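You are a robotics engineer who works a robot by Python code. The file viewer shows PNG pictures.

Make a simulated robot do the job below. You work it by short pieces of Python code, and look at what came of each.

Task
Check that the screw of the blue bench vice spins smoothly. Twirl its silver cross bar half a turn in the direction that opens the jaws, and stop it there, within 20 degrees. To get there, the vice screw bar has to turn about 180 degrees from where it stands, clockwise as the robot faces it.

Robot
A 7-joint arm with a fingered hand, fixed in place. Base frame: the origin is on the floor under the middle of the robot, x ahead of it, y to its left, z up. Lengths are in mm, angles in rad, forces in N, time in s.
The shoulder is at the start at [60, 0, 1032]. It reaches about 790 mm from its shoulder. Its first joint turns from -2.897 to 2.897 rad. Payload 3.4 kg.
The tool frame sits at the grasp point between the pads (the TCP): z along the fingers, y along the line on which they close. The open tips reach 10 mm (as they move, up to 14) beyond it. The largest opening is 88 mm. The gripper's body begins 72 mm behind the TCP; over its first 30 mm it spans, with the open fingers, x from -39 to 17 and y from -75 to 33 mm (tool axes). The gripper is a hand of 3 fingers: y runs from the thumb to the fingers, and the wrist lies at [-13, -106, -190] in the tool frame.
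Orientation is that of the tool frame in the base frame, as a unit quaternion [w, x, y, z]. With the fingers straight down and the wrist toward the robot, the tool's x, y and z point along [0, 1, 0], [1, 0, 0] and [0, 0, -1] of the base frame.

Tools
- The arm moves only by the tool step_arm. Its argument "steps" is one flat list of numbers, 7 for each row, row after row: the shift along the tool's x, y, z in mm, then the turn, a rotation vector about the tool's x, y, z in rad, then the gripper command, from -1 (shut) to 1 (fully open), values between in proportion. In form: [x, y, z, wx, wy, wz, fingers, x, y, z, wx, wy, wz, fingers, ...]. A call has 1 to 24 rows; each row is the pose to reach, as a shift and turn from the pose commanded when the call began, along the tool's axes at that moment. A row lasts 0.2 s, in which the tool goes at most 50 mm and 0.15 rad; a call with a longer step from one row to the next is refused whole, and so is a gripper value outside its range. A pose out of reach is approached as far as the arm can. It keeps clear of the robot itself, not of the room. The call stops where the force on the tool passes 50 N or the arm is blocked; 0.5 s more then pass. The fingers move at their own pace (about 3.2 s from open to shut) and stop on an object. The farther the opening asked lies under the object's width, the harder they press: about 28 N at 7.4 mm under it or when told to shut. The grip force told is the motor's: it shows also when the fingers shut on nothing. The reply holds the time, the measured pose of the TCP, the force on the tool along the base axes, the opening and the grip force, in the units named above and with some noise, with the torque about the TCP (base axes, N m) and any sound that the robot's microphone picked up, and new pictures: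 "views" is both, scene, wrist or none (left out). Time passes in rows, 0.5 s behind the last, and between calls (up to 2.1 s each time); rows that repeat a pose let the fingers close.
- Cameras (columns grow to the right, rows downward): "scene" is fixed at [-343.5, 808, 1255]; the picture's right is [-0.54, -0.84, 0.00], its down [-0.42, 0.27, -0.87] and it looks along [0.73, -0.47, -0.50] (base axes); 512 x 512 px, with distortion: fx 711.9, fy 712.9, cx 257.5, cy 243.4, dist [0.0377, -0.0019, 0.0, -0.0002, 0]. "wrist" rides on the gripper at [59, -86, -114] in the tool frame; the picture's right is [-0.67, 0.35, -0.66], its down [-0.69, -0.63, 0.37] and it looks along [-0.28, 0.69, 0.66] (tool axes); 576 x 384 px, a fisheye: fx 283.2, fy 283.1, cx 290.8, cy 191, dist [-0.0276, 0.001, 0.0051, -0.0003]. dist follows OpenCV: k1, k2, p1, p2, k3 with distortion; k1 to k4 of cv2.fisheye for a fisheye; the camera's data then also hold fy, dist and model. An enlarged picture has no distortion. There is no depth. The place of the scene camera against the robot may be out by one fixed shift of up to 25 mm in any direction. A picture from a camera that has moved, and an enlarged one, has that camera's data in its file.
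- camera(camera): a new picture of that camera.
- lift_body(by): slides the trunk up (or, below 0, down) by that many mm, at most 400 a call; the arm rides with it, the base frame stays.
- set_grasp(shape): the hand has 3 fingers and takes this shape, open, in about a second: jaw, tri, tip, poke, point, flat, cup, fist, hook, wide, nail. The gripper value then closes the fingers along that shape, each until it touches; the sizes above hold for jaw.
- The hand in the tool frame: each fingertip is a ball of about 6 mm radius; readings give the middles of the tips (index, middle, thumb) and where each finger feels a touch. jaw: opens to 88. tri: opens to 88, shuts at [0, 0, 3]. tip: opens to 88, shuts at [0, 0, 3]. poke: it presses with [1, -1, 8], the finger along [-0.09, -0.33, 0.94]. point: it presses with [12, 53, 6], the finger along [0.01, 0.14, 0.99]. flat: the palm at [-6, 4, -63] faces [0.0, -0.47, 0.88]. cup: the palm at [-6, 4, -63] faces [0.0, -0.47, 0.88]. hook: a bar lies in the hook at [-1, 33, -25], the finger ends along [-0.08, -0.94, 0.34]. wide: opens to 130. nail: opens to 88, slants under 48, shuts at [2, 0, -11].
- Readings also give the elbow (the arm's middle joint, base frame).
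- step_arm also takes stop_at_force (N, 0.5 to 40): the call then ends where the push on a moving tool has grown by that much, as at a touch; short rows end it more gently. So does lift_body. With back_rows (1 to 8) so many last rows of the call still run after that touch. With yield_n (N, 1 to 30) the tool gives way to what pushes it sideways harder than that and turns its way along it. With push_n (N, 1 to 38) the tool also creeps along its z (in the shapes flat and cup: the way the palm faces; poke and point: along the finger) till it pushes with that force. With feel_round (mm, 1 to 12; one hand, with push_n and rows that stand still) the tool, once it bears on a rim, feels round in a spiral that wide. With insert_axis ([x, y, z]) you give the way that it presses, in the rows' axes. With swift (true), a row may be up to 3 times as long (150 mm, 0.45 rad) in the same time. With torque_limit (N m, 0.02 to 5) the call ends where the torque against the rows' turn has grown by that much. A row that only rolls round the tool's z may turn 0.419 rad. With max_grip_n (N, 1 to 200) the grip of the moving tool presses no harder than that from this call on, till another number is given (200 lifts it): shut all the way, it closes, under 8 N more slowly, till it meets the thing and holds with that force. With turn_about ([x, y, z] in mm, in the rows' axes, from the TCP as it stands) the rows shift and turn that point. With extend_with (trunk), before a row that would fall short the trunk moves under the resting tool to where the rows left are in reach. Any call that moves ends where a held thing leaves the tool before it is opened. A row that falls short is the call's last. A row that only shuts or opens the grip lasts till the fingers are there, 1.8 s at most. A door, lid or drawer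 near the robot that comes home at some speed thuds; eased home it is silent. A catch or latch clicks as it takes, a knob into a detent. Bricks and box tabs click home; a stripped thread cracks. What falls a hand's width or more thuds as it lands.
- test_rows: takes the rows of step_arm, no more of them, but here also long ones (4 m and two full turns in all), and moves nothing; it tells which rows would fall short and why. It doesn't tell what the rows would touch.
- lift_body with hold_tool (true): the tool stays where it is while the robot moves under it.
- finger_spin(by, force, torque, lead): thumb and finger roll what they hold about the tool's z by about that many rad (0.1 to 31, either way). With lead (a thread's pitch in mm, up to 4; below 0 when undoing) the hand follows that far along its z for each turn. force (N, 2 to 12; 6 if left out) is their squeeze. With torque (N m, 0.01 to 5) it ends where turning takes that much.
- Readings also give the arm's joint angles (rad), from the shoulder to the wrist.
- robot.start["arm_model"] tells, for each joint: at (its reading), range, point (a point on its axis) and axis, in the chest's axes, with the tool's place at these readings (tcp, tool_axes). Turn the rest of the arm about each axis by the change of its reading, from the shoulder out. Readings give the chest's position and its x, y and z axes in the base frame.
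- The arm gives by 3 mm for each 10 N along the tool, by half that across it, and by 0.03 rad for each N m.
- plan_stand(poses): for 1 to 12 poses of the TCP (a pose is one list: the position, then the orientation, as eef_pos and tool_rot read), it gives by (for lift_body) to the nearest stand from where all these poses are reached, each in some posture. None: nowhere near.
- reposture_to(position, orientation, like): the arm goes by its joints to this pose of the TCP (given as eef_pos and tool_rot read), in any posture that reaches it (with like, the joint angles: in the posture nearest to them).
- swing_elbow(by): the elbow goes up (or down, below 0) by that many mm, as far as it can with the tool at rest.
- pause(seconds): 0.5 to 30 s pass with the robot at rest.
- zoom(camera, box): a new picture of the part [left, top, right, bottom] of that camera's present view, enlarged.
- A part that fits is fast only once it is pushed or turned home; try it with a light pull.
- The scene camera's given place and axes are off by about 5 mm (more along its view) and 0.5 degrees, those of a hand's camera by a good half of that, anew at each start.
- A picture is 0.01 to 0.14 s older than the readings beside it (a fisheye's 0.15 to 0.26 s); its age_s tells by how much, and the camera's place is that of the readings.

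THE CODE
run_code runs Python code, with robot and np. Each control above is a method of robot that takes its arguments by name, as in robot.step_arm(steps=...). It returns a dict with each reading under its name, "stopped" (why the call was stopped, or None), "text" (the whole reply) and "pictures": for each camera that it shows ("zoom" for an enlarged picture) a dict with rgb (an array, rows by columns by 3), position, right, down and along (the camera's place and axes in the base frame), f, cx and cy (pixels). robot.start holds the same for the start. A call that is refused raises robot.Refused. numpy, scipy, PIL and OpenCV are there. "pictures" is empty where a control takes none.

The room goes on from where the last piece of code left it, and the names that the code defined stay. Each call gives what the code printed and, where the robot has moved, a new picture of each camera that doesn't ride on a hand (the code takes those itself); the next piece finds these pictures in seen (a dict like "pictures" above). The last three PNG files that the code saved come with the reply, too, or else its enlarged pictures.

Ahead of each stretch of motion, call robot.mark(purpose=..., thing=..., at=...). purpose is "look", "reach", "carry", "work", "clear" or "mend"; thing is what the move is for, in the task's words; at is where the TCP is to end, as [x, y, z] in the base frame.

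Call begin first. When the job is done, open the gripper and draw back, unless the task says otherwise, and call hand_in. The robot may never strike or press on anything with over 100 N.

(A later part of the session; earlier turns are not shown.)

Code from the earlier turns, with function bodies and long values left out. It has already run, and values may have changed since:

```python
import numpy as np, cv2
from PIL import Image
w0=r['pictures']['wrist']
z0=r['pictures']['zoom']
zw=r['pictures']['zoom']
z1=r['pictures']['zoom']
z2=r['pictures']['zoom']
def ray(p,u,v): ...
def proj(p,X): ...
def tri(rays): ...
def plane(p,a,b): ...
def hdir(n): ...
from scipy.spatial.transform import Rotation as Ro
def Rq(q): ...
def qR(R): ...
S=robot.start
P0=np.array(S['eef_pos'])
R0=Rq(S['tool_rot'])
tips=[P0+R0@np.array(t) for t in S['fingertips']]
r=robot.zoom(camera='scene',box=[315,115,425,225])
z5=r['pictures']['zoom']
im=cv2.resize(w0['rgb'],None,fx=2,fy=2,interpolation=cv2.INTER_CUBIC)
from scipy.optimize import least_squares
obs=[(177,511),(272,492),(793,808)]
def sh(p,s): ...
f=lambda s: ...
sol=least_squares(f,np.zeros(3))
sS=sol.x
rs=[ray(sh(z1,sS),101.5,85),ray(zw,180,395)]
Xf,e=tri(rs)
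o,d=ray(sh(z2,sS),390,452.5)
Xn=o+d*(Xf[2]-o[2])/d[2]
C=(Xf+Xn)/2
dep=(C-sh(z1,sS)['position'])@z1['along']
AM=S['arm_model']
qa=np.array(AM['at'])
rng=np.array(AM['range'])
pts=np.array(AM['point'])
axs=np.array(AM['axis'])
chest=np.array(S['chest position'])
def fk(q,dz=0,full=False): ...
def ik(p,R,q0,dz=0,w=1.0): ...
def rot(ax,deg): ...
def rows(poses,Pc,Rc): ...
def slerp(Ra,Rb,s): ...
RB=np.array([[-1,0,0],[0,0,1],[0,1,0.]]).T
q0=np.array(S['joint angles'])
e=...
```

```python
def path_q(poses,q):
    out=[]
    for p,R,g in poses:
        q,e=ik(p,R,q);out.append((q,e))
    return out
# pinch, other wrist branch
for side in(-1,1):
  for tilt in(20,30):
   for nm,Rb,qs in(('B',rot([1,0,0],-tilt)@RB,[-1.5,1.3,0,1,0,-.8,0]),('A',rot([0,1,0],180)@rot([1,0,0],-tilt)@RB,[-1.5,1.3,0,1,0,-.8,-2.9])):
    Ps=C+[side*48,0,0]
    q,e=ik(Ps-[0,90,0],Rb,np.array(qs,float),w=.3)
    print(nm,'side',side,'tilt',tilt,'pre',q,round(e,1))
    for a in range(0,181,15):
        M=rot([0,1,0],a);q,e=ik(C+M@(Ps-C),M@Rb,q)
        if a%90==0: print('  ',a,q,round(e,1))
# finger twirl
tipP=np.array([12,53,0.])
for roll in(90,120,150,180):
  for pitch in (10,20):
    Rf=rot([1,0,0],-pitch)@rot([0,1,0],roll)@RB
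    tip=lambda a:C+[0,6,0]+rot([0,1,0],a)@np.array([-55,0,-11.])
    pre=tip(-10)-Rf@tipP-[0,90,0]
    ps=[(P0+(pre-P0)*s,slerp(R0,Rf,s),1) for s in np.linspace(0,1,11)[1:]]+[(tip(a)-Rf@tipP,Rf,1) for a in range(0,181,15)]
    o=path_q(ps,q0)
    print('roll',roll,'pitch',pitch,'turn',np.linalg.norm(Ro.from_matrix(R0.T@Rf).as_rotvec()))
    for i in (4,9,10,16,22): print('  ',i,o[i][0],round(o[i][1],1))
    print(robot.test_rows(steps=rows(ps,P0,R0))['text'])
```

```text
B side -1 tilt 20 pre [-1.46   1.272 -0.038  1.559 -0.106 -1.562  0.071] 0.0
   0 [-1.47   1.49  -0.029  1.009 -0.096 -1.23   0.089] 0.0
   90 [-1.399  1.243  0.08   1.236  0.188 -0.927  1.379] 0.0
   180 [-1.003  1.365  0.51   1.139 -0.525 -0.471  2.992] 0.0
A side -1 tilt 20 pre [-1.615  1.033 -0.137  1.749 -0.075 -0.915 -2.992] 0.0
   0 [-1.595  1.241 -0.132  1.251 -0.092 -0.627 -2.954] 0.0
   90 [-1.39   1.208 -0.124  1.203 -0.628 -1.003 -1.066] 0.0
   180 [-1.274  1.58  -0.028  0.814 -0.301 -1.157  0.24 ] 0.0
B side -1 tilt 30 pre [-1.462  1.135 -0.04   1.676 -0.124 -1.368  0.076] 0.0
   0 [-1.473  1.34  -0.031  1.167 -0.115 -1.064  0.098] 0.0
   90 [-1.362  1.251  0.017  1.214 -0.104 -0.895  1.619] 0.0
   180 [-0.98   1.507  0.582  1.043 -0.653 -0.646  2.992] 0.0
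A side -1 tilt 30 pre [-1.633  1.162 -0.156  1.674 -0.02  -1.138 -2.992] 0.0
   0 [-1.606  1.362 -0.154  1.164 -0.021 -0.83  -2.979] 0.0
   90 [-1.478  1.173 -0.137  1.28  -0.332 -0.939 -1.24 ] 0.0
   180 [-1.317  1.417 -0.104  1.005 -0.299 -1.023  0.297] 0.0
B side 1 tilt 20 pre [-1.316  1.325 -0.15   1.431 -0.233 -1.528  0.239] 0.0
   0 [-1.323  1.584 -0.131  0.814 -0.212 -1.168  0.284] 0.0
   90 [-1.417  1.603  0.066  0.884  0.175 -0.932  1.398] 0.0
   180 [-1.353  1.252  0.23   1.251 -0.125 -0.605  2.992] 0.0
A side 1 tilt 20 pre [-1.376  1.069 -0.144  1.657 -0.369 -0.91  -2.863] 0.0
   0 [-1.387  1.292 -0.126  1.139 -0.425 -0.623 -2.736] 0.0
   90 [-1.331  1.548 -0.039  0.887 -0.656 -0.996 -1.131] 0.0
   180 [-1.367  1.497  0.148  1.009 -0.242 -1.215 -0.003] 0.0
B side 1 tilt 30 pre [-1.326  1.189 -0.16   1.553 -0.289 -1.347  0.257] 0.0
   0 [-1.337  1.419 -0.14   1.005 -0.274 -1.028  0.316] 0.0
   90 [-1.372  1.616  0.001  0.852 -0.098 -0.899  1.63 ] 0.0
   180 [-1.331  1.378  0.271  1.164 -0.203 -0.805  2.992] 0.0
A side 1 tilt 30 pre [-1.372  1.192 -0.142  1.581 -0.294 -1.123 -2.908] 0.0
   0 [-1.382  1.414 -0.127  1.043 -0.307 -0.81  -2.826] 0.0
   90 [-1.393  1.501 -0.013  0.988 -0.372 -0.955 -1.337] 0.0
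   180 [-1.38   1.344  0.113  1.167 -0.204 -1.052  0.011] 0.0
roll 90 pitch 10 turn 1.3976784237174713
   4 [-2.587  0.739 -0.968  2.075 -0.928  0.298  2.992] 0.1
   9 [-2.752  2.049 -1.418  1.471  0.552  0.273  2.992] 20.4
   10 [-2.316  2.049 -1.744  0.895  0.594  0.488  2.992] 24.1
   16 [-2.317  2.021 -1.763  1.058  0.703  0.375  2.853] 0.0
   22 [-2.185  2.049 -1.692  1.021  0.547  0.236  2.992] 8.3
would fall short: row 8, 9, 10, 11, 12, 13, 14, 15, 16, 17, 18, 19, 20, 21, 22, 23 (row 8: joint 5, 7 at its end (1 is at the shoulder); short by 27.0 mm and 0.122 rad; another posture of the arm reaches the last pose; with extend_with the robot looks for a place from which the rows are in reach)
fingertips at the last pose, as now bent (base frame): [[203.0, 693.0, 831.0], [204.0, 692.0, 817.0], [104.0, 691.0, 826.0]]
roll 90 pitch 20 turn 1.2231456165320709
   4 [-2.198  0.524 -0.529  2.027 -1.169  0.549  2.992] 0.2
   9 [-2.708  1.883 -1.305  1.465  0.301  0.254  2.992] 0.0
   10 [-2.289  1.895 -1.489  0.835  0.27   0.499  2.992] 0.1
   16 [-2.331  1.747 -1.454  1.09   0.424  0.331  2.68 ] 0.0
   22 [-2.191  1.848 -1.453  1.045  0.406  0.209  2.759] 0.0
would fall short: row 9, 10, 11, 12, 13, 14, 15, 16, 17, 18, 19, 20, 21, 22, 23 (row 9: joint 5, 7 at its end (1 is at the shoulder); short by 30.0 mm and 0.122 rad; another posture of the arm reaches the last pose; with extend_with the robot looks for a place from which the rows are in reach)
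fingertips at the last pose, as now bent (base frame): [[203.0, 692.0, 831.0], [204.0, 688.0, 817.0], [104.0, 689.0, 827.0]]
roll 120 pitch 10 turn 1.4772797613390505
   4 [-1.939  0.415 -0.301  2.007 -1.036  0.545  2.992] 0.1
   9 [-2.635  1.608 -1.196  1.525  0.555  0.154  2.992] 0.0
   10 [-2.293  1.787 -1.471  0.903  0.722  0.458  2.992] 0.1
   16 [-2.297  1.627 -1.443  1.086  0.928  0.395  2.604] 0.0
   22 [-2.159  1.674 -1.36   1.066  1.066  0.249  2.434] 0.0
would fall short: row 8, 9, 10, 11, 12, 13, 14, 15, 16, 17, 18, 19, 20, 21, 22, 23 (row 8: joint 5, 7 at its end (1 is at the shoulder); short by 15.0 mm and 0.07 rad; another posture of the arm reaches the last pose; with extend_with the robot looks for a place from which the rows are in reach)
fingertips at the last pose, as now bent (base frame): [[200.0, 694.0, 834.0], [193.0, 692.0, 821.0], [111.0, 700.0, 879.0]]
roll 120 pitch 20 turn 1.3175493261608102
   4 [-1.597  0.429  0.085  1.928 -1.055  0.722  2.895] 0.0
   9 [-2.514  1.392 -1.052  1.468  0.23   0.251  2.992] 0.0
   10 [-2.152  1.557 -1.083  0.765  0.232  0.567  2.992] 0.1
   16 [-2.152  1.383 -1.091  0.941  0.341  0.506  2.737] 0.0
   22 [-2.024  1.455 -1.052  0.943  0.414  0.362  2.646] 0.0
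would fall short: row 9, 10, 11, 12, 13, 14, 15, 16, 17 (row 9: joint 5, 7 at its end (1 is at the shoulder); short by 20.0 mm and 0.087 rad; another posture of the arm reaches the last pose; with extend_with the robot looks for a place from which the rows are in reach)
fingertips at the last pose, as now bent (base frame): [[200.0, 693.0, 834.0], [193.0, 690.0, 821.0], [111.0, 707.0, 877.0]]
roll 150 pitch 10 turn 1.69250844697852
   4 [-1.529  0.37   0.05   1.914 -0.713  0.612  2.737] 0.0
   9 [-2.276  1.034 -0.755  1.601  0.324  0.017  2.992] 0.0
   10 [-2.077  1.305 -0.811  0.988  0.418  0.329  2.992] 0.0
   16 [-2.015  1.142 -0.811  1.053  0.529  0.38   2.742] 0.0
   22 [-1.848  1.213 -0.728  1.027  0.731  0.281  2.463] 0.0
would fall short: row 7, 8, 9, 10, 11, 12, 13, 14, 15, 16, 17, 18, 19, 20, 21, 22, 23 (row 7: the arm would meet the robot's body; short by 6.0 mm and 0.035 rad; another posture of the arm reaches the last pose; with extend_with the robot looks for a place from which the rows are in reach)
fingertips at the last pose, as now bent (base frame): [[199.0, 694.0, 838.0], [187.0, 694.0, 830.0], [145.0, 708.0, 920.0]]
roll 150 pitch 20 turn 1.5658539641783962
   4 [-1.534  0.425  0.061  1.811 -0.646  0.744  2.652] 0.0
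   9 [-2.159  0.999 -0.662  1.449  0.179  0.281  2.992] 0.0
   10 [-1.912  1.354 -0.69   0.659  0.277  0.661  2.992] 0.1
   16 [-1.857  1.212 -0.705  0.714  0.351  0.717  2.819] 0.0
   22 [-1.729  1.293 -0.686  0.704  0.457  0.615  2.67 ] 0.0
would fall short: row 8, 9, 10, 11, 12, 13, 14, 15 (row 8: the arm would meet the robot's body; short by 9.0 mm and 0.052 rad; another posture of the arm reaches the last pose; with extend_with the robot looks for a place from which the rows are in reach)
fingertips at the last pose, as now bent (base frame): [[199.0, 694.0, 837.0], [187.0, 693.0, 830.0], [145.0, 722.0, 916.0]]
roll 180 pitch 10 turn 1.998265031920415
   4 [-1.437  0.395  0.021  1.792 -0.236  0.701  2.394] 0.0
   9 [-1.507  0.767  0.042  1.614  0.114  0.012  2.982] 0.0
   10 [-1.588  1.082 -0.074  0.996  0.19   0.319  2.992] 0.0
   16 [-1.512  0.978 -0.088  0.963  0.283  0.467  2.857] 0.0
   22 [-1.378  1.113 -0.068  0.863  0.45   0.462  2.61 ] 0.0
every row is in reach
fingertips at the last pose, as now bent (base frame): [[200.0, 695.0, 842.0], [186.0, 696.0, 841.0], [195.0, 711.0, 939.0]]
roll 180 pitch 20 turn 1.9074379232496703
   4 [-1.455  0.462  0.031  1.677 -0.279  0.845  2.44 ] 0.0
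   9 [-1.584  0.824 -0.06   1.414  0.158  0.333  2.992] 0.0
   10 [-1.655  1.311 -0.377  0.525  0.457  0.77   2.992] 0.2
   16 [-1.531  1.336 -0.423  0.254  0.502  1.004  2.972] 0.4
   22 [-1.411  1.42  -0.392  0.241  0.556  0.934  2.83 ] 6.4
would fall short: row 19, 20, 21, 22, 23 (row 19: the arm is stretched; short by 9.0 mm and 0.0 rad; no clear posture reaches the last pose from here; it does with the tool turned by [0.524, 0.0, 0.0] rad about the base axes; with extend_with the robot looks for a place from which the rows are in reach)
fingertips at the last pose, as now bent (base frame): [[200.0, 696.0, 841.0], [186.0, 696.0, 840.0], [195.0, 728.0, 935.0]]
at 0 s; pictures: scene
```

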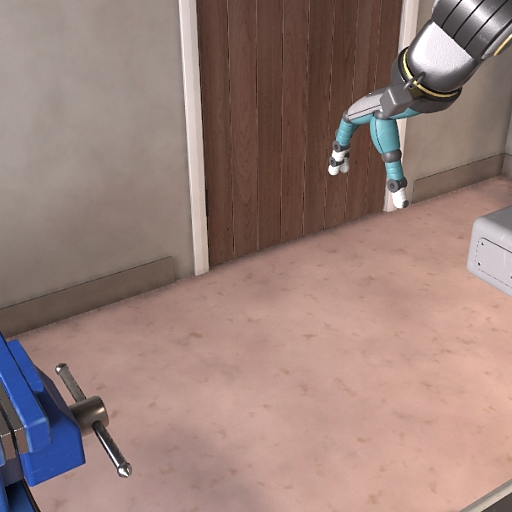

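```python
for roll in(105,120,135):
  for tilt in (15,20,25):
    Rf=rot([0,1,0],roll)@rot([1,0,0],-tilt)@RB
    tip=lambda a:C+[0,6,0]+rot([0,1,0],a)@np.array([-55,0,-11.])
    pre=tip(-10)-Rf@tipP-[0,80,0]
    qp,e=ik(pre,Rf,np.array([-1.5,1.1,0,1.6,0,-.8,1.9]),w=.5)
    ps=[(tip(a)-Rf@tipP,Rf,1) for a in range(0,181,15)]
    o=path_q(ps,qp)
    print('roll',roll,'tilt',tilt,'pre',pre,qp,round(e,1))
    for i in (0,6,12): print('  ',i,o[i][0],round(o[i][1],1))
    if tilt==20: print(np.array([fk(q0+(qp-q0)*s)[0] for s in np.linspace(0,1,7)]))
```

```text
roll 105 tilt 15 pre [ 46.382 599.095 807.345] [-1.639  1.23   0.121  1.57   0.522 -1.224  1.542] 0.0
   0 [-1.641  1.388  0.127  1.124  0.582 -0.979  1.371] 0.0
   6 [-1.563  1.152  0.094  1.331  0.526 -0.912  1.42 ] 0.0
   12 [-1.471  1.293  0.025  1.219  0.367 -0.881  1.576] 0.0
roll 105 tilt 20 pre [ 47.725 594.686 806.986] [-1.614  1.227  0.095  1.609  0.389 -1.241  1.622] 0.0
   0 [-1.616  1.37   0.1    1.184  0.434 -0.983  1.493] 0.0
   6 [-1.542  1.14   0.063  1.377  0.367 -0.916  1.553] 0.0
   12 [-1.449  1.292 -0.005  1.247  0.208 -0.9    1.707] 0.0
[[177.109 354.21  959.919]
 [105.403 430.059 897.573]
 [ 40.005 496.84  859.378]
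 [ -1.624 553.445 839.747]
 [-10.952 594.252 828.946]
 [  9.554 610.516 818.921]
 [ 47.726 594.686 806.986]]
roll 105 tilt 25 pre [ 49.434 590.414 806.528] [-1.586  1.231  0.068  1.634  0.255 -1.263  1.694] 0.0
   0 [-1.59   1.364  0.074  1.223  0.287 -0.996  1.606] 0.0
   6 [-1.52   1.138  0.033  1.405  0.209 -0.932  1.679] 0.0
   12 [-1.424  1.3   -0.034  1.255  0.056 -0.929  1.828] 0.0
roll 120 tilt 15 pre [ 48.602 599.095 820.891] [-1.623  1.133  0.127  1.646  0.513 -1.107  1.778] 0.0
   0 [-1.626  1.29   0.131  1.213  0.593 -0.872  1.601] 0.0
   6 [-1.548  1.069  0.1    1.382  0.54  -0.786  1.639] 0.0
   12 [-1.454  1.204  0.036  1.287  0.344 -0.764  1.819] 0.0
roll 120 tilt 20 pre [ 49.806 594.686 820.196] [-1.599  1.147  0.104  1.672  0.373 -1.15   1.867] 0.0
   0 [-1.604  1.29   0.108  1.256  0.43  -0.9    1.737] 0.0
   6 [-1.529  1.071  0.073  1.42   0.359 -0.816  1.795] 0.0
   12 [-1.434  1.217  0.008  1.305  0.173 -0.811  1.965] 0.0
[[177.109 354.21  959.919]
 [107.871 426.231 899.889]
 [ 44.491 490.185 863.403]
 [  3.435 545.237 845.417]
 [ -6.79  586.342 836.765]
 [ 12.256 605.329 829.434]
 [ 49.807 594.686 820.196]]
roll 120 tilt 25 pre [ 51.338 590.414 819.311] [-1.574  1.169  0.08   1.684  0.239 -1.199  1.943] 0.0
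   0 [-1.58   1.301  0.085  1.279  0.276 -0.937  1.858] 0.0
   6 [-1.509  1.083  0.047  1.44   0.192 -0.861  1.931] 0.0
   12 [-1.414  1.24  -0.019  1.303  0.022 -0.867  2.09 ] 0.0
roll 135 tilt 15 pre [ 54.252 599.095 833.401] [-1.597  1.043  0.123  1.712  0.462 -0.984  2.04 ] 0.0
   0 [-1.603  1.201  0.125  1.287  0.562 -0.754  1.865] 0.0
   6 [-1.526  0.995  0.096  1.422  0.505 -0.65   1.9  ] 0.0
   12 [-1.426  1.129  0.04   1.333  0.262 -0.641  2.11 ] 0.0
roll 135 tilt 20 pre [ 55.236 594.686 832.418] [-1.576  1.072  0.105  1.728  0.325 -1.058  2.132] 0.0
   0 [-1.584  1.217  0.108  1.317  0.388 -0.811  2.011] 0.0
   6 [-1.509  1.009  0.076  1.454  0.309 -0.714  2.072] 0.0
   12 [-1.411  1.152  0.016  1.346  0.093 -0.721  2.26 ] 0.0
[[177.109 354.21  959.919]
 [112.257 422.794 902.498]
 [ 52.621 484.158 867.412]
 [ 13.218 537.588 850.44 ]
 [  2.289 578.672 843.413]
 [ 19.27  600.092 838.671]
 [ 55.236 594.687 832.417]]
roll 135 tilt 25 pre [ 56.487 590.414 831.167] [-1.554  1.108  0.087  1.729  0.2   -1.135  2.207] 0.0
   0 [-1.564  1.243  0.091  1.328  0.238 -0.877  2.13 ] 0.0
   6 [-1.492  1.033  0.055  1.468  0.147 -0.79   2.209] 0.0
   12 [-1.395  1.187 -0.009  1.339 -0.042 -0.807  2.377] 0.0
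at 0 s; pictures: none, as the robot has not moved
```

```python
Rf=rot([0,1,0],125)@rot([1,0,0],-20)@RB
pre=C+np.array([-55,6,-20.])-Rf@tipP-[0,85,0]
qp,e=ik(pre,Rf,np.array([-1.5,1.1,0,1.6,0,-.8,1.9]),w=.5)
print(pre,qp,e)
robot.mark(purpose='reach',thing='silver cross bar of the vice',at=[float(x) for x in pre])
r=robot.set_grasp(shape='point');print(r['text'])
r=robot.reposture_to(position=[float(x) for x in pre],orientation=qR(Rf),like=[float(x) for x in qp]);print(r['text'])
r1=r
w1=robot.camera(camera='wrist')['pictures']['wrist']
Image.fromarray(w1['rgb']).resize((1152,768),Image.LANCZOS).save('w1.png')
print({a:b for a,b in w1.items() if a!='rgb'})
print([proj(w1,X) for X in (Xn,C,Xf)])
```

```text
[ 48.512 589.686 824.807] [-1.596  1.113  0.109  1.714  0.366 -1.135  1.953] 0.0010895186630808542
t: 1.6
eef_pos: [176.5, 355.3, 958.4]
tool_rot: [0.002, 0.707, 0.707, 0.0]
force: [0.0, 0.3, -0.7]
ft_torque: [0.04, 0.02, 0.0]
grip_width: 0.2
gripper_force: 0.0
shape: point
fingertips: [[11.3, 55.5, -0.7], [-8.5, -5.1, -46.0], [15.5, 28.3, -23.3]]
joint angles: [-1.501, 0.108, 0.04, 2.032, -0.742, 1.112, 1.918]
elbow: [63.0, 58.0, 1285.7]
trunk travel left (down, up): [-505.0, 85.0]
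chest position: [-0.5, 0.6, 1032.0]
chest axes: [[1.0, 0.0, 0.0009], [0.0, 1.0, -0.0011], [-0.0009, 0.0011, 1.0]]
t: 5.0
eef_pos: [47.5, 590.1, 825.0]
tool_rot: [0.726, -0.508, -0.38, -0.266]
force: [0.8, -0.3, -0.9]
ft_torque: [0.03, 0.0, -0.01]
grip_width: 0.2
gripper_force: 0.1
shape: point
fingertips: [[11.2, 52.7, -0.3], [-7.7, -6.1, -47.9], [14.1, 25.8, -23.6]]
joint angles: [-1.611, 1.108, 0.093, 1.719, 0.37, -1.136, 1.965]
elbow: [47.1, 247.9, 1117.3]
trunk travel left (down, up): [-505.0, 85.0]
chest position: [-0.6, 1.1, 1032.2]
chest axes: [[1.0, 0.0, 0.001], [0.0, 1.0, -0.0015], [-0.001, 0.0015, 1.0]]
{'position': array([ 47.3, 453.4, 896.6]), 'right': array([ 0.072, -0.496, -0.866]), 'down': array([-0.979,  0.129, -0.156]), 'along': array([ 0.189,  0.859, -0.476]), 'f': 283.2, 'cx': 290.8, 'cy': 191.0, 'fy': 283.1, 'dist': array([-0.028,  0.001,  0.005, -0.   ]), 'model': 'fisheye', 'age_s': 0.203}
[array([229.566, 207.721]), array([239.865, 125.344]), array([250.742,  59.908])]
at 5 s; pictures: scene, w1.png
```

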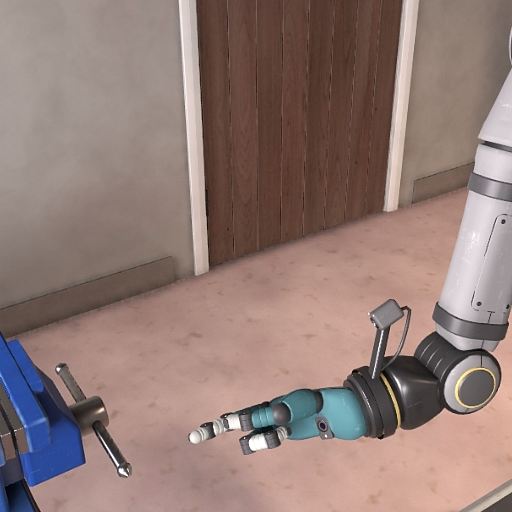

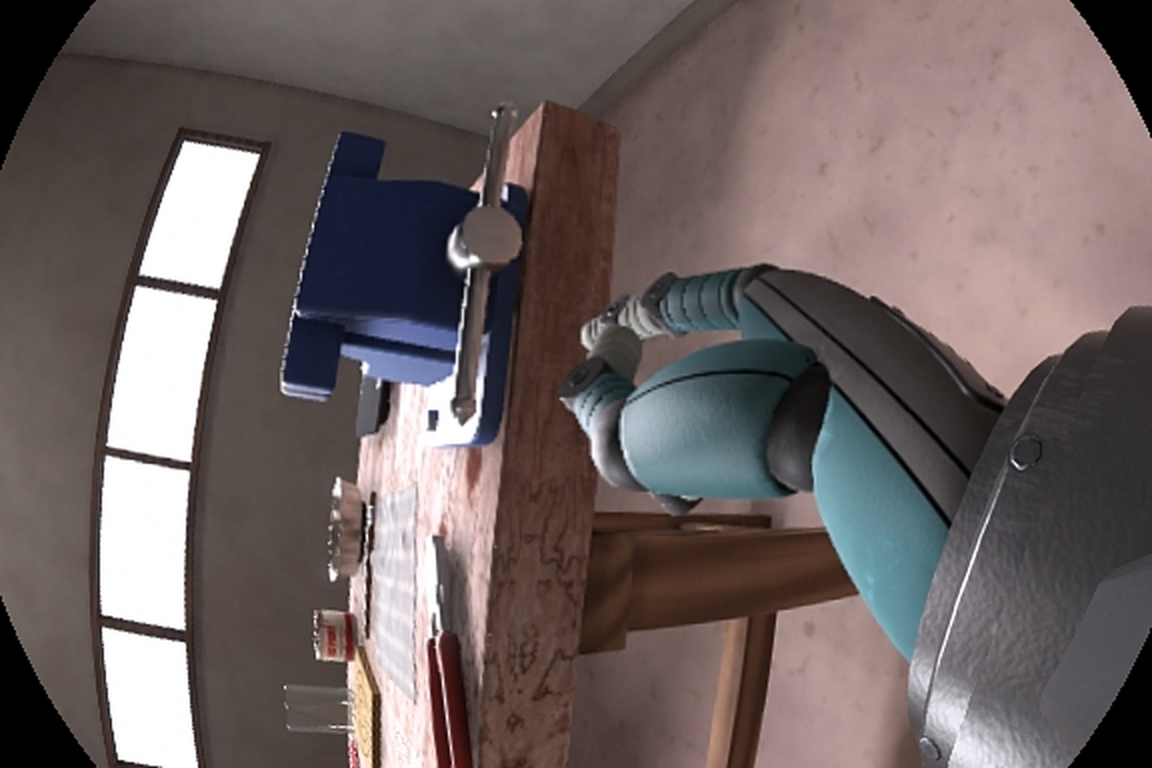

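```python
zw3=robot.zoom(camera='wrist',box=[150,40,330,220])['pictures']['zoom'];print(zw3['rgb'].shape,zw3['f'],zw3['cx'],zw3['cy'])
Image.fromarray(zw3['rgb']).resize((1152,1152),Image.LANCZOS).save('zw3.png')
z6=robot.zoom(camera='scene',box=[180,380,280,480])['pictures']['zoom']
Image.fromarray(z6['rgb']).resize((1024,1024),Image.LANCZOS).save('z6.png')
P1=np.array(r1['eef_pos']);R1=Rq(r1['tool_rot'])
tips1=[P1+R1@np.array(t) for t in r1['fingertips']]
print(tips1)
print([proj(sh(z6,sS),t)*2 for t in tips1])
print([proj(zw3,X)*2 for X in (Xn,C,Xf,tips1[0])])
```

```text
(576, 576, 3) 737.8 459.6 492.2
[array([ 94.655, 607.869, 805.935]), array([ 51.883, 543.01 , 812.582]), array([ 82.096, 576.764, 818.167])]
[array([196.457, 555.055]), array([1078.41 ,  504.828]), array([569.411, 400.58 ])]
[array([ 594.222, 1073.17 ]), array([645.226, 631.117]), array([690.752, 236.53 ]), array([961.989, 885.509])]
at 5 s; pictures: zw3.png, z6.png
```

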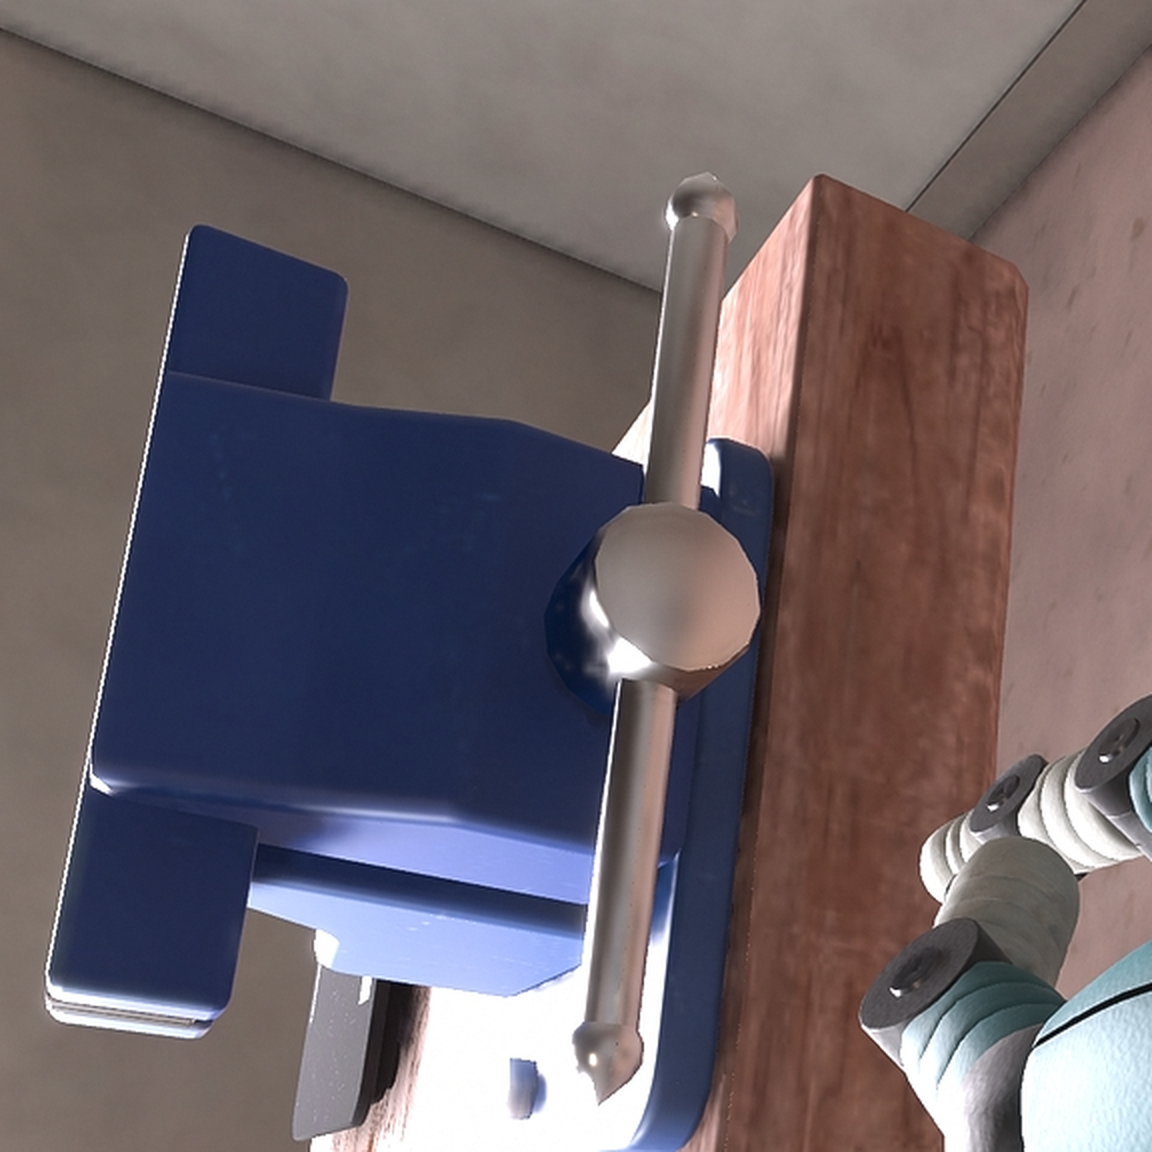

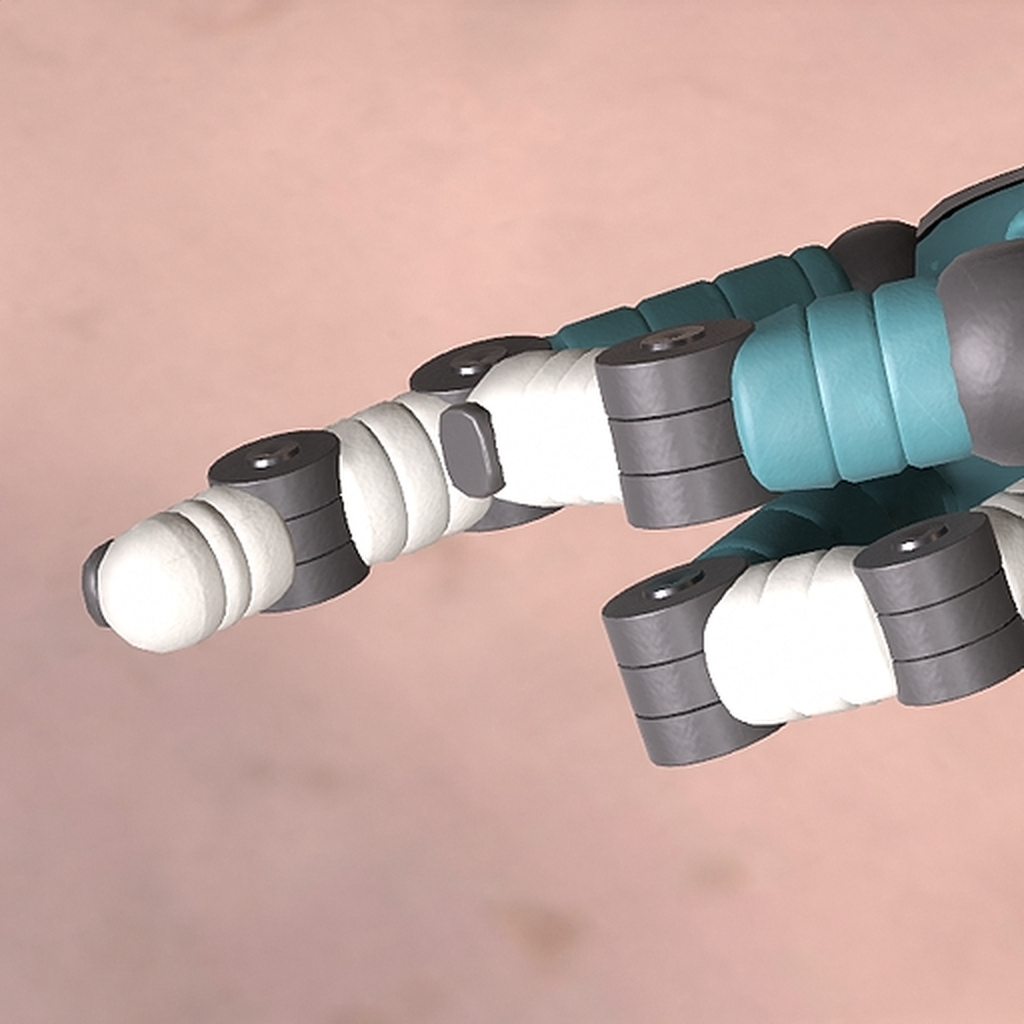

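```python
def adj(p,s,w):
    q=dict(p);M=Ro.from_rotvec(w).as_matrix();q['position']=np.array(p['position'])+s
    for k in('right','down','along'):q[k]=M@p[k]
    return q
def res(x):
    s,w,sw,ww,A,B=x[:3],x[3:6],x[6:9],x[9:12],x[12:15],x[15:18]
    sc=lambda p:adj(p,s,w); wa=lambda p,R:adj(p,R@sw,R@ww)
    O=[(sc(z5),t,np.array(o)/2,1.0) for t,o in zip(tips,obs)]
    O+=[(sc(z6),tips1[0],(84,291),1.0),(sc(z1),B,(101.5,85),.4),(sc(z2),A,(390,452.5),.4)]
    O+=[(wa(zw,R0),B,(180,395),1.5),(wa(zw3,R1),B,(351,105),.5),(wa(zw3,R1),A,(303.5,526),.5),(wa(zw3,R1),tips1[0],(483.5,434),.7)]
    O+=[(wa(w0,R0),tips[0],(301,178.5),.7),(wa(w0,R0),tips[1],(314.7,194),.7),(wa(w0,R0),tips[2],(236.5,318),.7)]
    out=[]
    for p,X,uv,sg in O:
        o,d=ray(p,*uv);out+=list(np.cross(X-o,d)/sg)
    out+=list(s/15)+list(w/.008)+list(sw/2.5)+list(ww/.005)+[(A[1]-B[1])/1.0]
    return np.array(out)
sol=least_squares(res,np.concatenate([sS,np.zeros(9),Xn,Xf]),x_scale='jac');x=sol.x
print(x[:3],x[3:6],x[6:9],x[9:12],sol.cost)
A,B=x[12:15],x[15:18];C2=(A+B)/2;print(A,B,C2,np.linalg.norm(A-B),np.degrees(np.arctan2(A[2]-B[2],B[0]-A[0])))
print(np.sqrt(np.diag(np.linalg.inv(sol.jac.T@sol.jac)))[12:])
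cal=x.copy()
sc=lambda p:adj(p,cal[:3],cal[3:6]); wa=lambda p,R:adj(p,R@cal[6:9],R@cal[9:12])
# hub face centre, vice face
o,d=ray(wa(zw3,R1),677/2,587/2)
for yy in(10,12,14):print('hub face',o+d*(C2[1]-yy-o[1])/d[1])
print('vice corner',tri([ray(sc(z0),256,400),ray(wa(zw3,R1),676/2,858/2)]))
print('vice corner up',tri([ray(sc(z2),225/2,370/2),ray(wa(zw3,R1),455/2,815/2)]))
```

```text
[11.967  4.343 13.524] [ 0.001 -0.011  0.006] [-1.57   0.278  2.377] [ 0.003 -0.002 -0.001] 3.917810437020965
[ 75.539 682.721 825.714] [226.474 682.752 825.911] [151.006 682.736 825.812] 150.9354463880591 -0.07488035230131962
[0.654 1.124 0.734 1.264 1.111 0.87 ]
hub face [150.72  672.736 825.995]
hub face [149.754 670.736 826.637]
hub face [148.789 668.736 827.279]
vice corner (array([114.797, 703.283, 810.874]), [np.float64(0.2927638224905727), np.float64(0.2927638224903589)])
vice corner up (array([115.02 , 703.112, 850.984]), [np.float64(1.5235372804738454), np.float64(1.5235372804739133)])
at 5 s; pictures: none, as the robot has not moved
```

```python
C=C2.copy(); tipP=np.array(r1['fingertips'][0])
tip=lambda a:C+[0,5,0]+rot([0,1,0],a)@np.array([-55,0,-11.])
tcp=lambda a:tip(a)-Rf@tipP
Pc,Rc=pre.copy(),Rf.copy()
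Pin=tcp(-9)
ease=lambda s:s*s*(3-2*s)
app=[(Pc+(Pin-Pc)*ease(s),Rf,1) for s in np.linspace(0,1,8)[1:]]
arc=[(tcp(a),Rf,1) for a in np.linspace(-9,180,17)[1:]]
t=robot.test_rows(steps=rows(app+arc,Pc,Rc))['text'];print(t)
if t.startswith('every row'):
    robot.mark(purpose='reach',thing='silver cross bar of the vice',at=[float(v) for v in Pin])
    r2=robot.step_arm(steps=rows(app,Pc,Rc));print(r2['text']);Pc=Pin.copy()
    print('tip',np.array(r2['eef_pos'])+Rq(r2['tool_rot'])@np.array(r2['fingertips'][0]),'aim',tip(-9))
    z7=robot.zoom(camera='scene',box=[20,345,187,512])['pictures']['zoom']
    Image.fromarray(z7['rgb']).resize((1024,1024),Image.LANCZOS).save('z7.png')
    w2=robot.camera(camera='wrist')['pictures']['wrist']
    Image.fromarray(w2['rgb']).resize((1152,768),Image.LANCZOS).save('w2.png')
```

```text
every row is in reach
fingertips at the last pose, as now bent (base frame): [[206.0, 688.0, 837.0], [163.0, 623.0, 843.0], [193.0, 657.0, 849.0]]
t: 6.9
eef_pos: [51.9, 669.4, 824.3]
tool_rot: [0.726, -0.508, -0.38, -0.266]
force: [0.0, -0.4, 0.1]
ft_torque: [0.02, 0.03, -0.02]
grip_width: 0.2
gripper_force: 0.0
shape: point
fingertips: [[11.2, 52.7, -0.3], [-7.7, -6.1, -47.9], [14.1, 25.8, -23.6]]
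joint angles: [-1.592, 1.269, 0.105, 1.302, 0.398, -0.897, 1.848]
elbow: [51.5, 259.8, 1074.8]
joints allow a turn about the tool's z of: [1.92, -1.047]
trunk travel left (down, up): [-505.0, 85.0]
chest position: [-0.7, 0.6, 1032.1]
chest axes: [[1.0, 0.0, 0.001], [0.0, 1.0, -0.0016], [-0.001, 0.0016, 1.0]]
tip [ 99.055 687.169 805.235] aim [ 98.404 687.736 806.344]
at 7 s; pictures: scene, z7.png, w2.png
```

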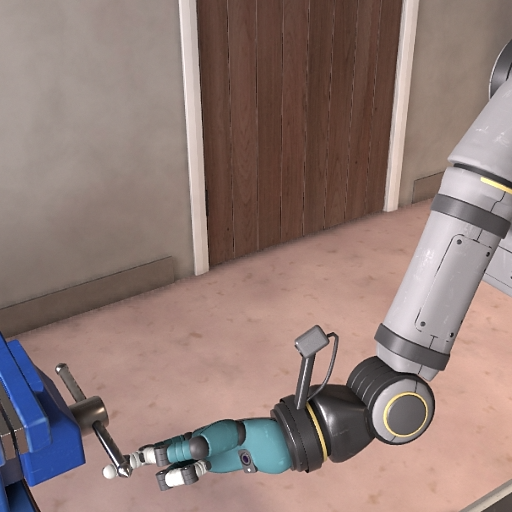

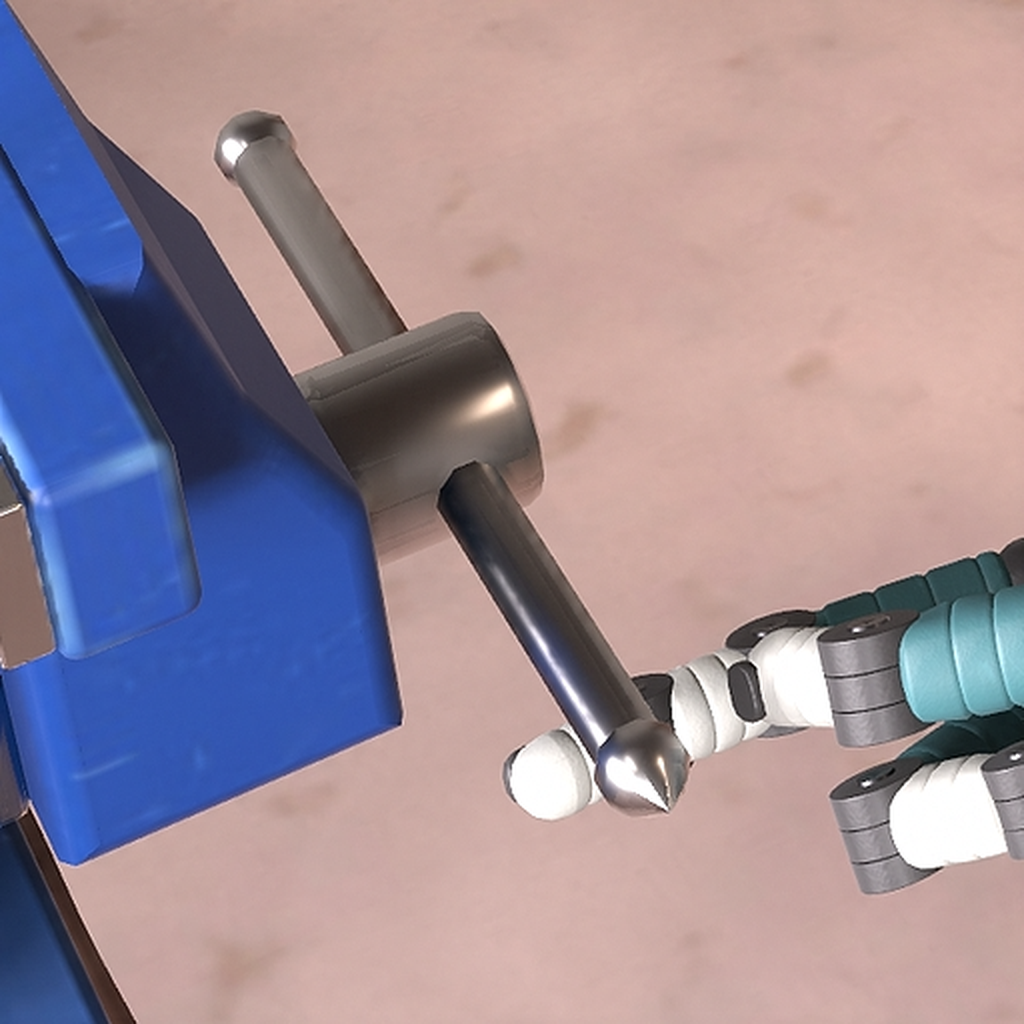

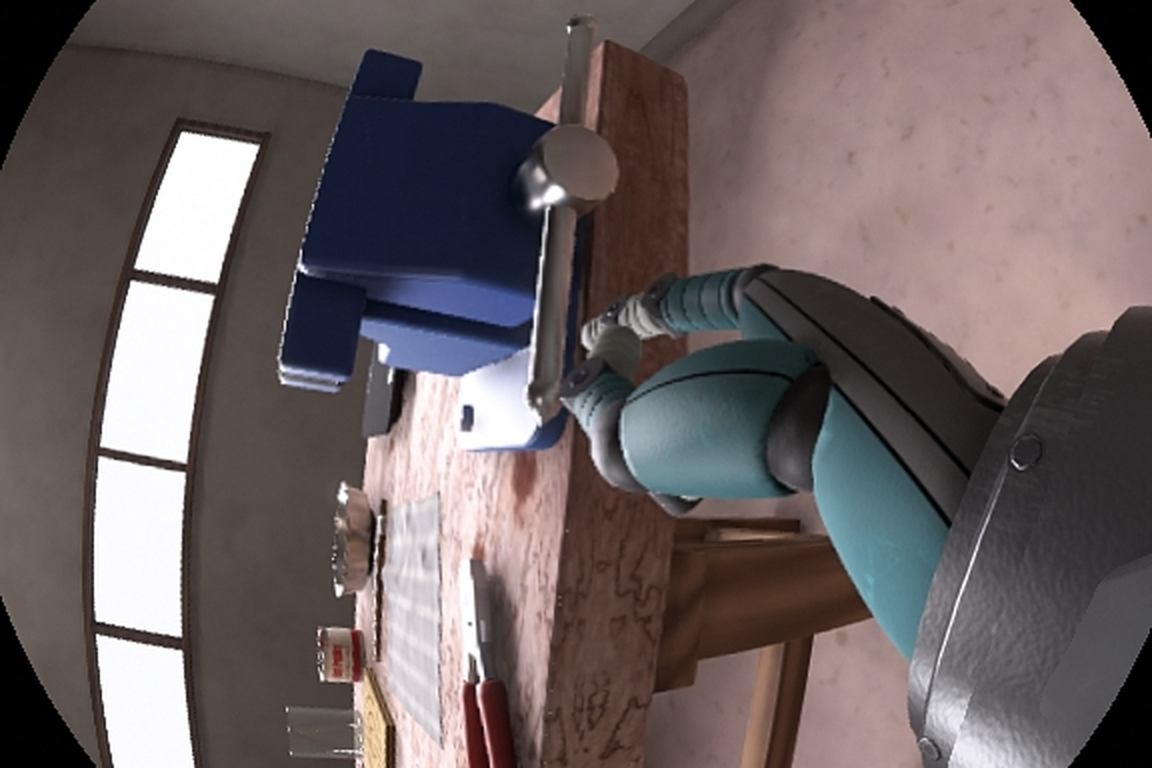

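```python
tp=np.array(r2['eef_pos'])+Rq(r2['tool_rot'])@np.array(r2['fingertips'][0])
o,d=ray(sc(z7),550/2,777/2); miss=np.linalg.norm(np.cross(tp-o,d)); print('tip check',miss)
if miss<3:
    wts=np.ones(24);wts[0]=.7;wts[-3:]=[.85,.6,.35]
    angs=-9+189*np.cumsum(wts)/wts.sum()
    arc=[(tcp(a),Rf,1) for a in angs]
    robot.mark(purpose='work',thing='silver cross bar of the vice',at=[float(v) for v in tcp(180)])
    r3=robot.step_arm(steps=rows(arc,Pc,Rc),stop_at_force=20);print(r3['text'],r3['stopped'])
    print('tip',np.array(r3['eef_pos'])+Rq(r3['tool_rot'])@np.array(r3['fingertips'][0]),'aim',tip(180))
    z8=robot.zoom(camera='scene',box=[0,330,170,500])['pictures']['zoom']
    Image.fromarray(np.hstack([z0['rgb'],z8['rgb']])).resize((1536,768),Image.LANCZOS).save('z8.png')
    w3=robot.camera(camera='wrist')['pictures']['wrist']
    Image.fromarray(w3['rgb']).resize((1152,768),Image.LANCZOS).save('w3.png')
```

```text
tip check 1.1360883556792214
t: 15.0
eef_pos: [159.0, 669.4, 856.7]
tool_rot: [0.726, -0.508, -0.38, -0.264]
force: [0.2, -1.1, 2.0]
ft_torque: [0.02, -0.07, -0.01]
grip_width: 0.2
gripper_force: 0.0
shape: point
fingertips: [[12.3, 53.0, 0.5], [-7.7, -6.1, -47.9], [14.1, 25.8, -23.6]]
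touch: [[7.0, 55.5, -9.4], -, -]
joint angles: [-1.386, 1.171, 0.063, 1.363, 0.127, -0.805, 2.026]
elbow: [104.4, 248.2, 1101.6]
joints allow a turn about the tool's z of: [0.873, -1.222]
trunk travel left (down, up): [-505.0, 85.0]
chest position: [-0.8, 1.3, 1032.5]
chest axes: [[1.0, 0.0, 0.0009], [0.0, 1.0, -0.0014], [-0.0009, 0.0014, 1.0]] None
tip [206.697 688.134 838.409] aim [206.006 687.736 836.812]
at 15 s; pictures: scene, z8.png, w3.png
```

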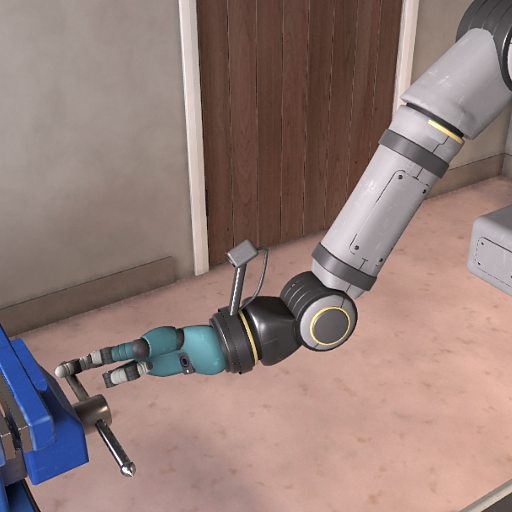

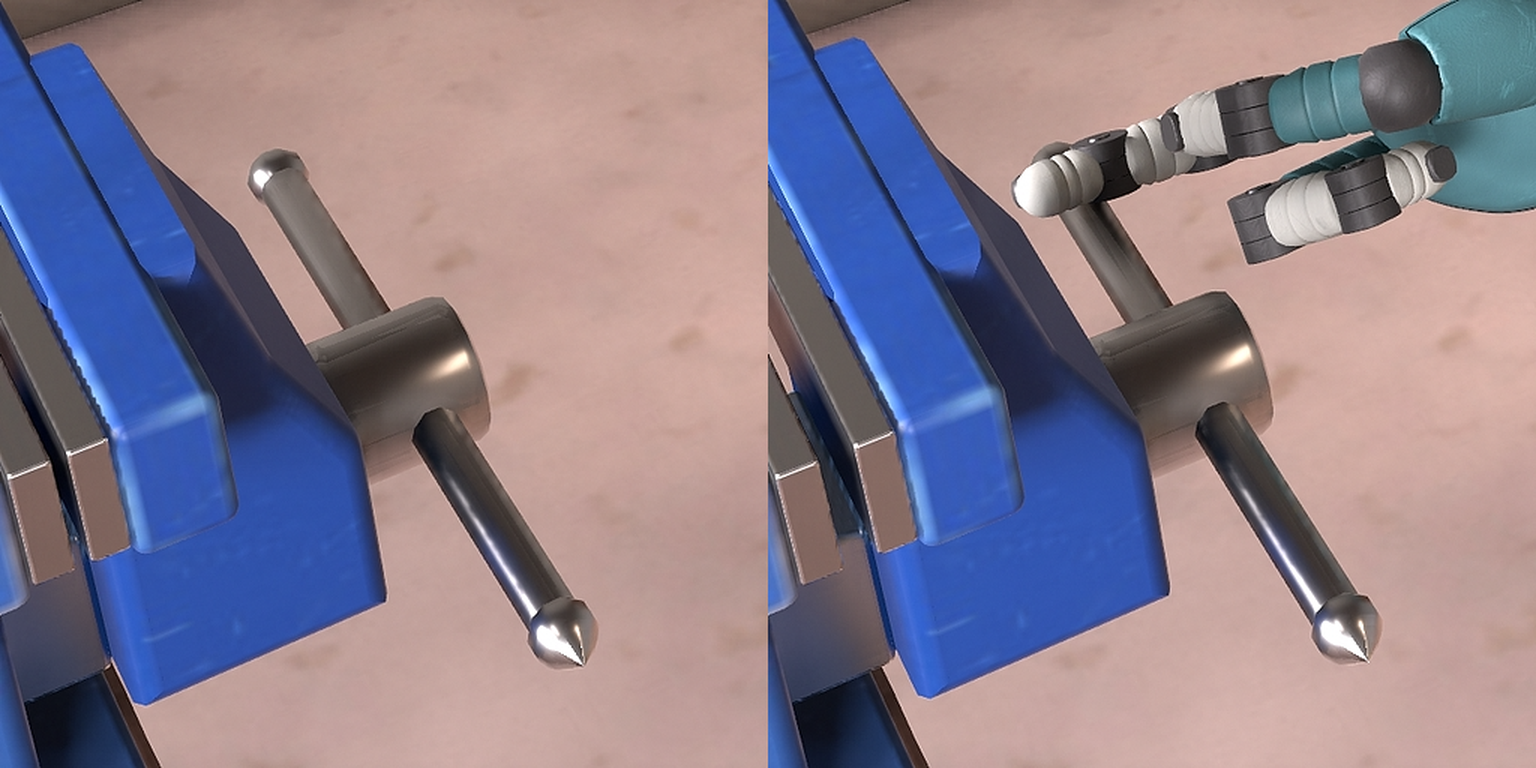

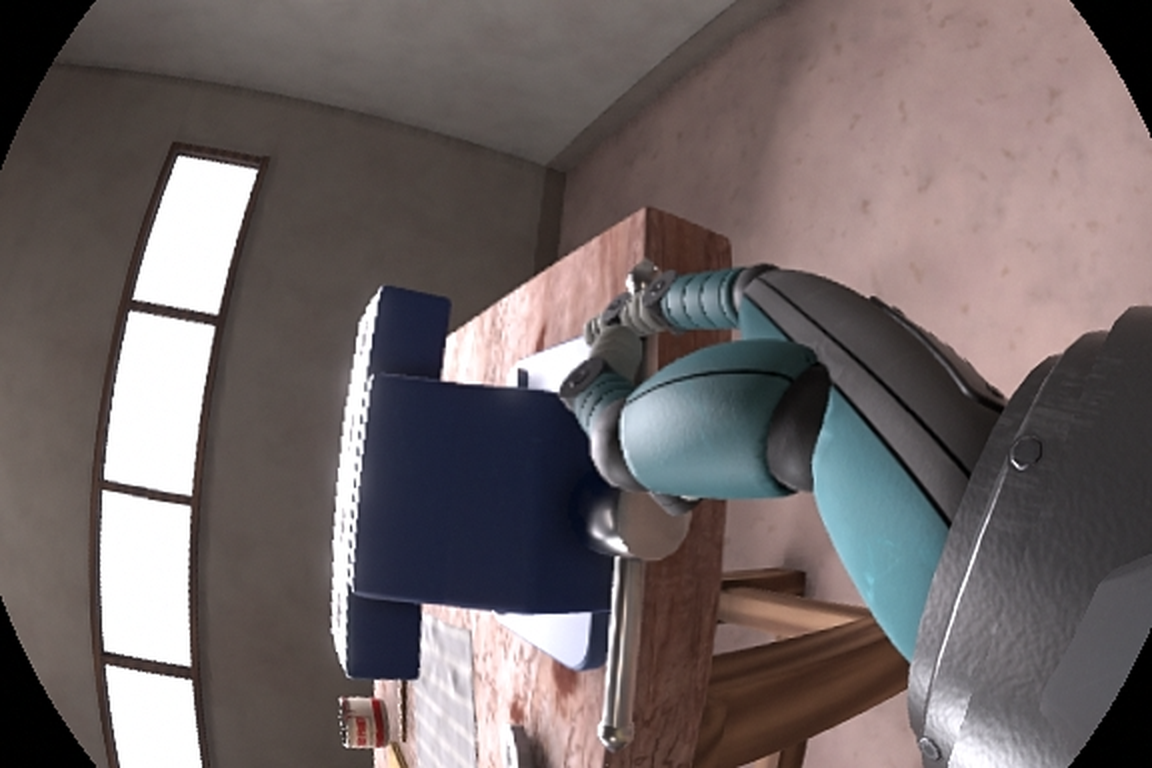

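```python
Pc=tcp(180)
offs=[(0,-1,4),(0,-8,11),(0,-25,18),(0,-50,25),(0,-78,31),(0,-102,36),(0,-118,39),(0,-125,40)]
out=[(Pc+np.array(o),Rf,1) for o in offs]
t=robot.test_rows(steps=rows(out,Pc,Rc))['text'];print(t)
if t.startswith('every row'):
    robot.mark(purpose='clear',thing='silver cross bar of the vice',at=[float(v) for v in out[-1][0]])
    r4=robot.step_arm(steps=rows(out,Pc,Rc));print(r4['stopped'])
    r5=robot.set_grasp(shape='jaw');print(r5['text'])
    z9=robot.zoom(camera='scene',box=[0,330,170,500])['pictures']['zoom']
    Image.fromarray(np.hstack([z0['rgb'],z9['rgb']])).resize((1536,768),Image.LANCZOS).save('z9.png')
    w4=robot.camera(camera='wrist')['pictures']['wrist']
    Image.fromarray(w4['rgb']).resize((1152,768),Image.LANCZOS).save('w4.png')
    def track(uv,h=26):
        u,v=[int(round(a)) for a in uv];T=z0['rgb'][v-h:v+h,u-h:u+h];W=z9['rgb'][v-h-30:v+h+30,u-h-30:u+h+30]
        m=cv2.matchTemplate(W,T,cv2.TM_CCOEFF_NORMED);_,s,_,l=cv2.minMaxLoc(m);return np.array(uv)+np.array(l)-30,s
    ua,sa=track(proj(sc(z0),A));ub,sb=track(proj(sc(z0),B))
    f=lambda x:np.concatenate([proj(sc(z9),C+[0,x[1],0]+rot([0,1,0],x[0])@(B-C))-ua,proj(sc(z9),C+[0,x[1],0]+rot([0,1,0],x[0])@(A-C))-ub])
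    s=least_squares(f,[180,-2]);print('turn deg, axial mm',s.x,s.fun,sa,sb)
```

```text
every row is in reach
fingertips at the last pose, as now bent (base frame): [[207.0, 563.0, 877.0], [163.0, 498.0, 883.0], [193.0, 532.0, 889.0]]
None
t: 18.0
eef_pos: [159.2, 545.8, 895.0]
tool_rot: [0.726, -0.509, -0.379, -0.265]
force: [0.2, -0.3, -0.4]
ft_torque: [0.01, 0.02, -0.04]
grip_width: 80.5
gripper_force: 0.1
shape: jaw
fingertips: [[4.9, 49.6, 1.3], [-9.3, 46.1, 3.8], [0.4, -46.5, 3.3]]
joint angles: [-1.318, 0.785, 0.063, 2.046, 0.047, -1.091, 2.101]
elbow: [110.8, 202.2, 1190.1]
trunk travel left (down, up): [-505.0, 85.0]
chest position: [-0.8, 0.5, 1030.7]
chest axes: [[1.0, 0.0, 0.0007], [0.0, 1.0, -0.0014], [-0.0007, 0.0014, 1.0]]
turn deg, axial mm [179.64   -3.037] [-0.438 -0.418  0.092 -0.531] 0.9724441766738892 0.9793697595596313
at 19 s; pictures: scene, z9.png, w4.png
```

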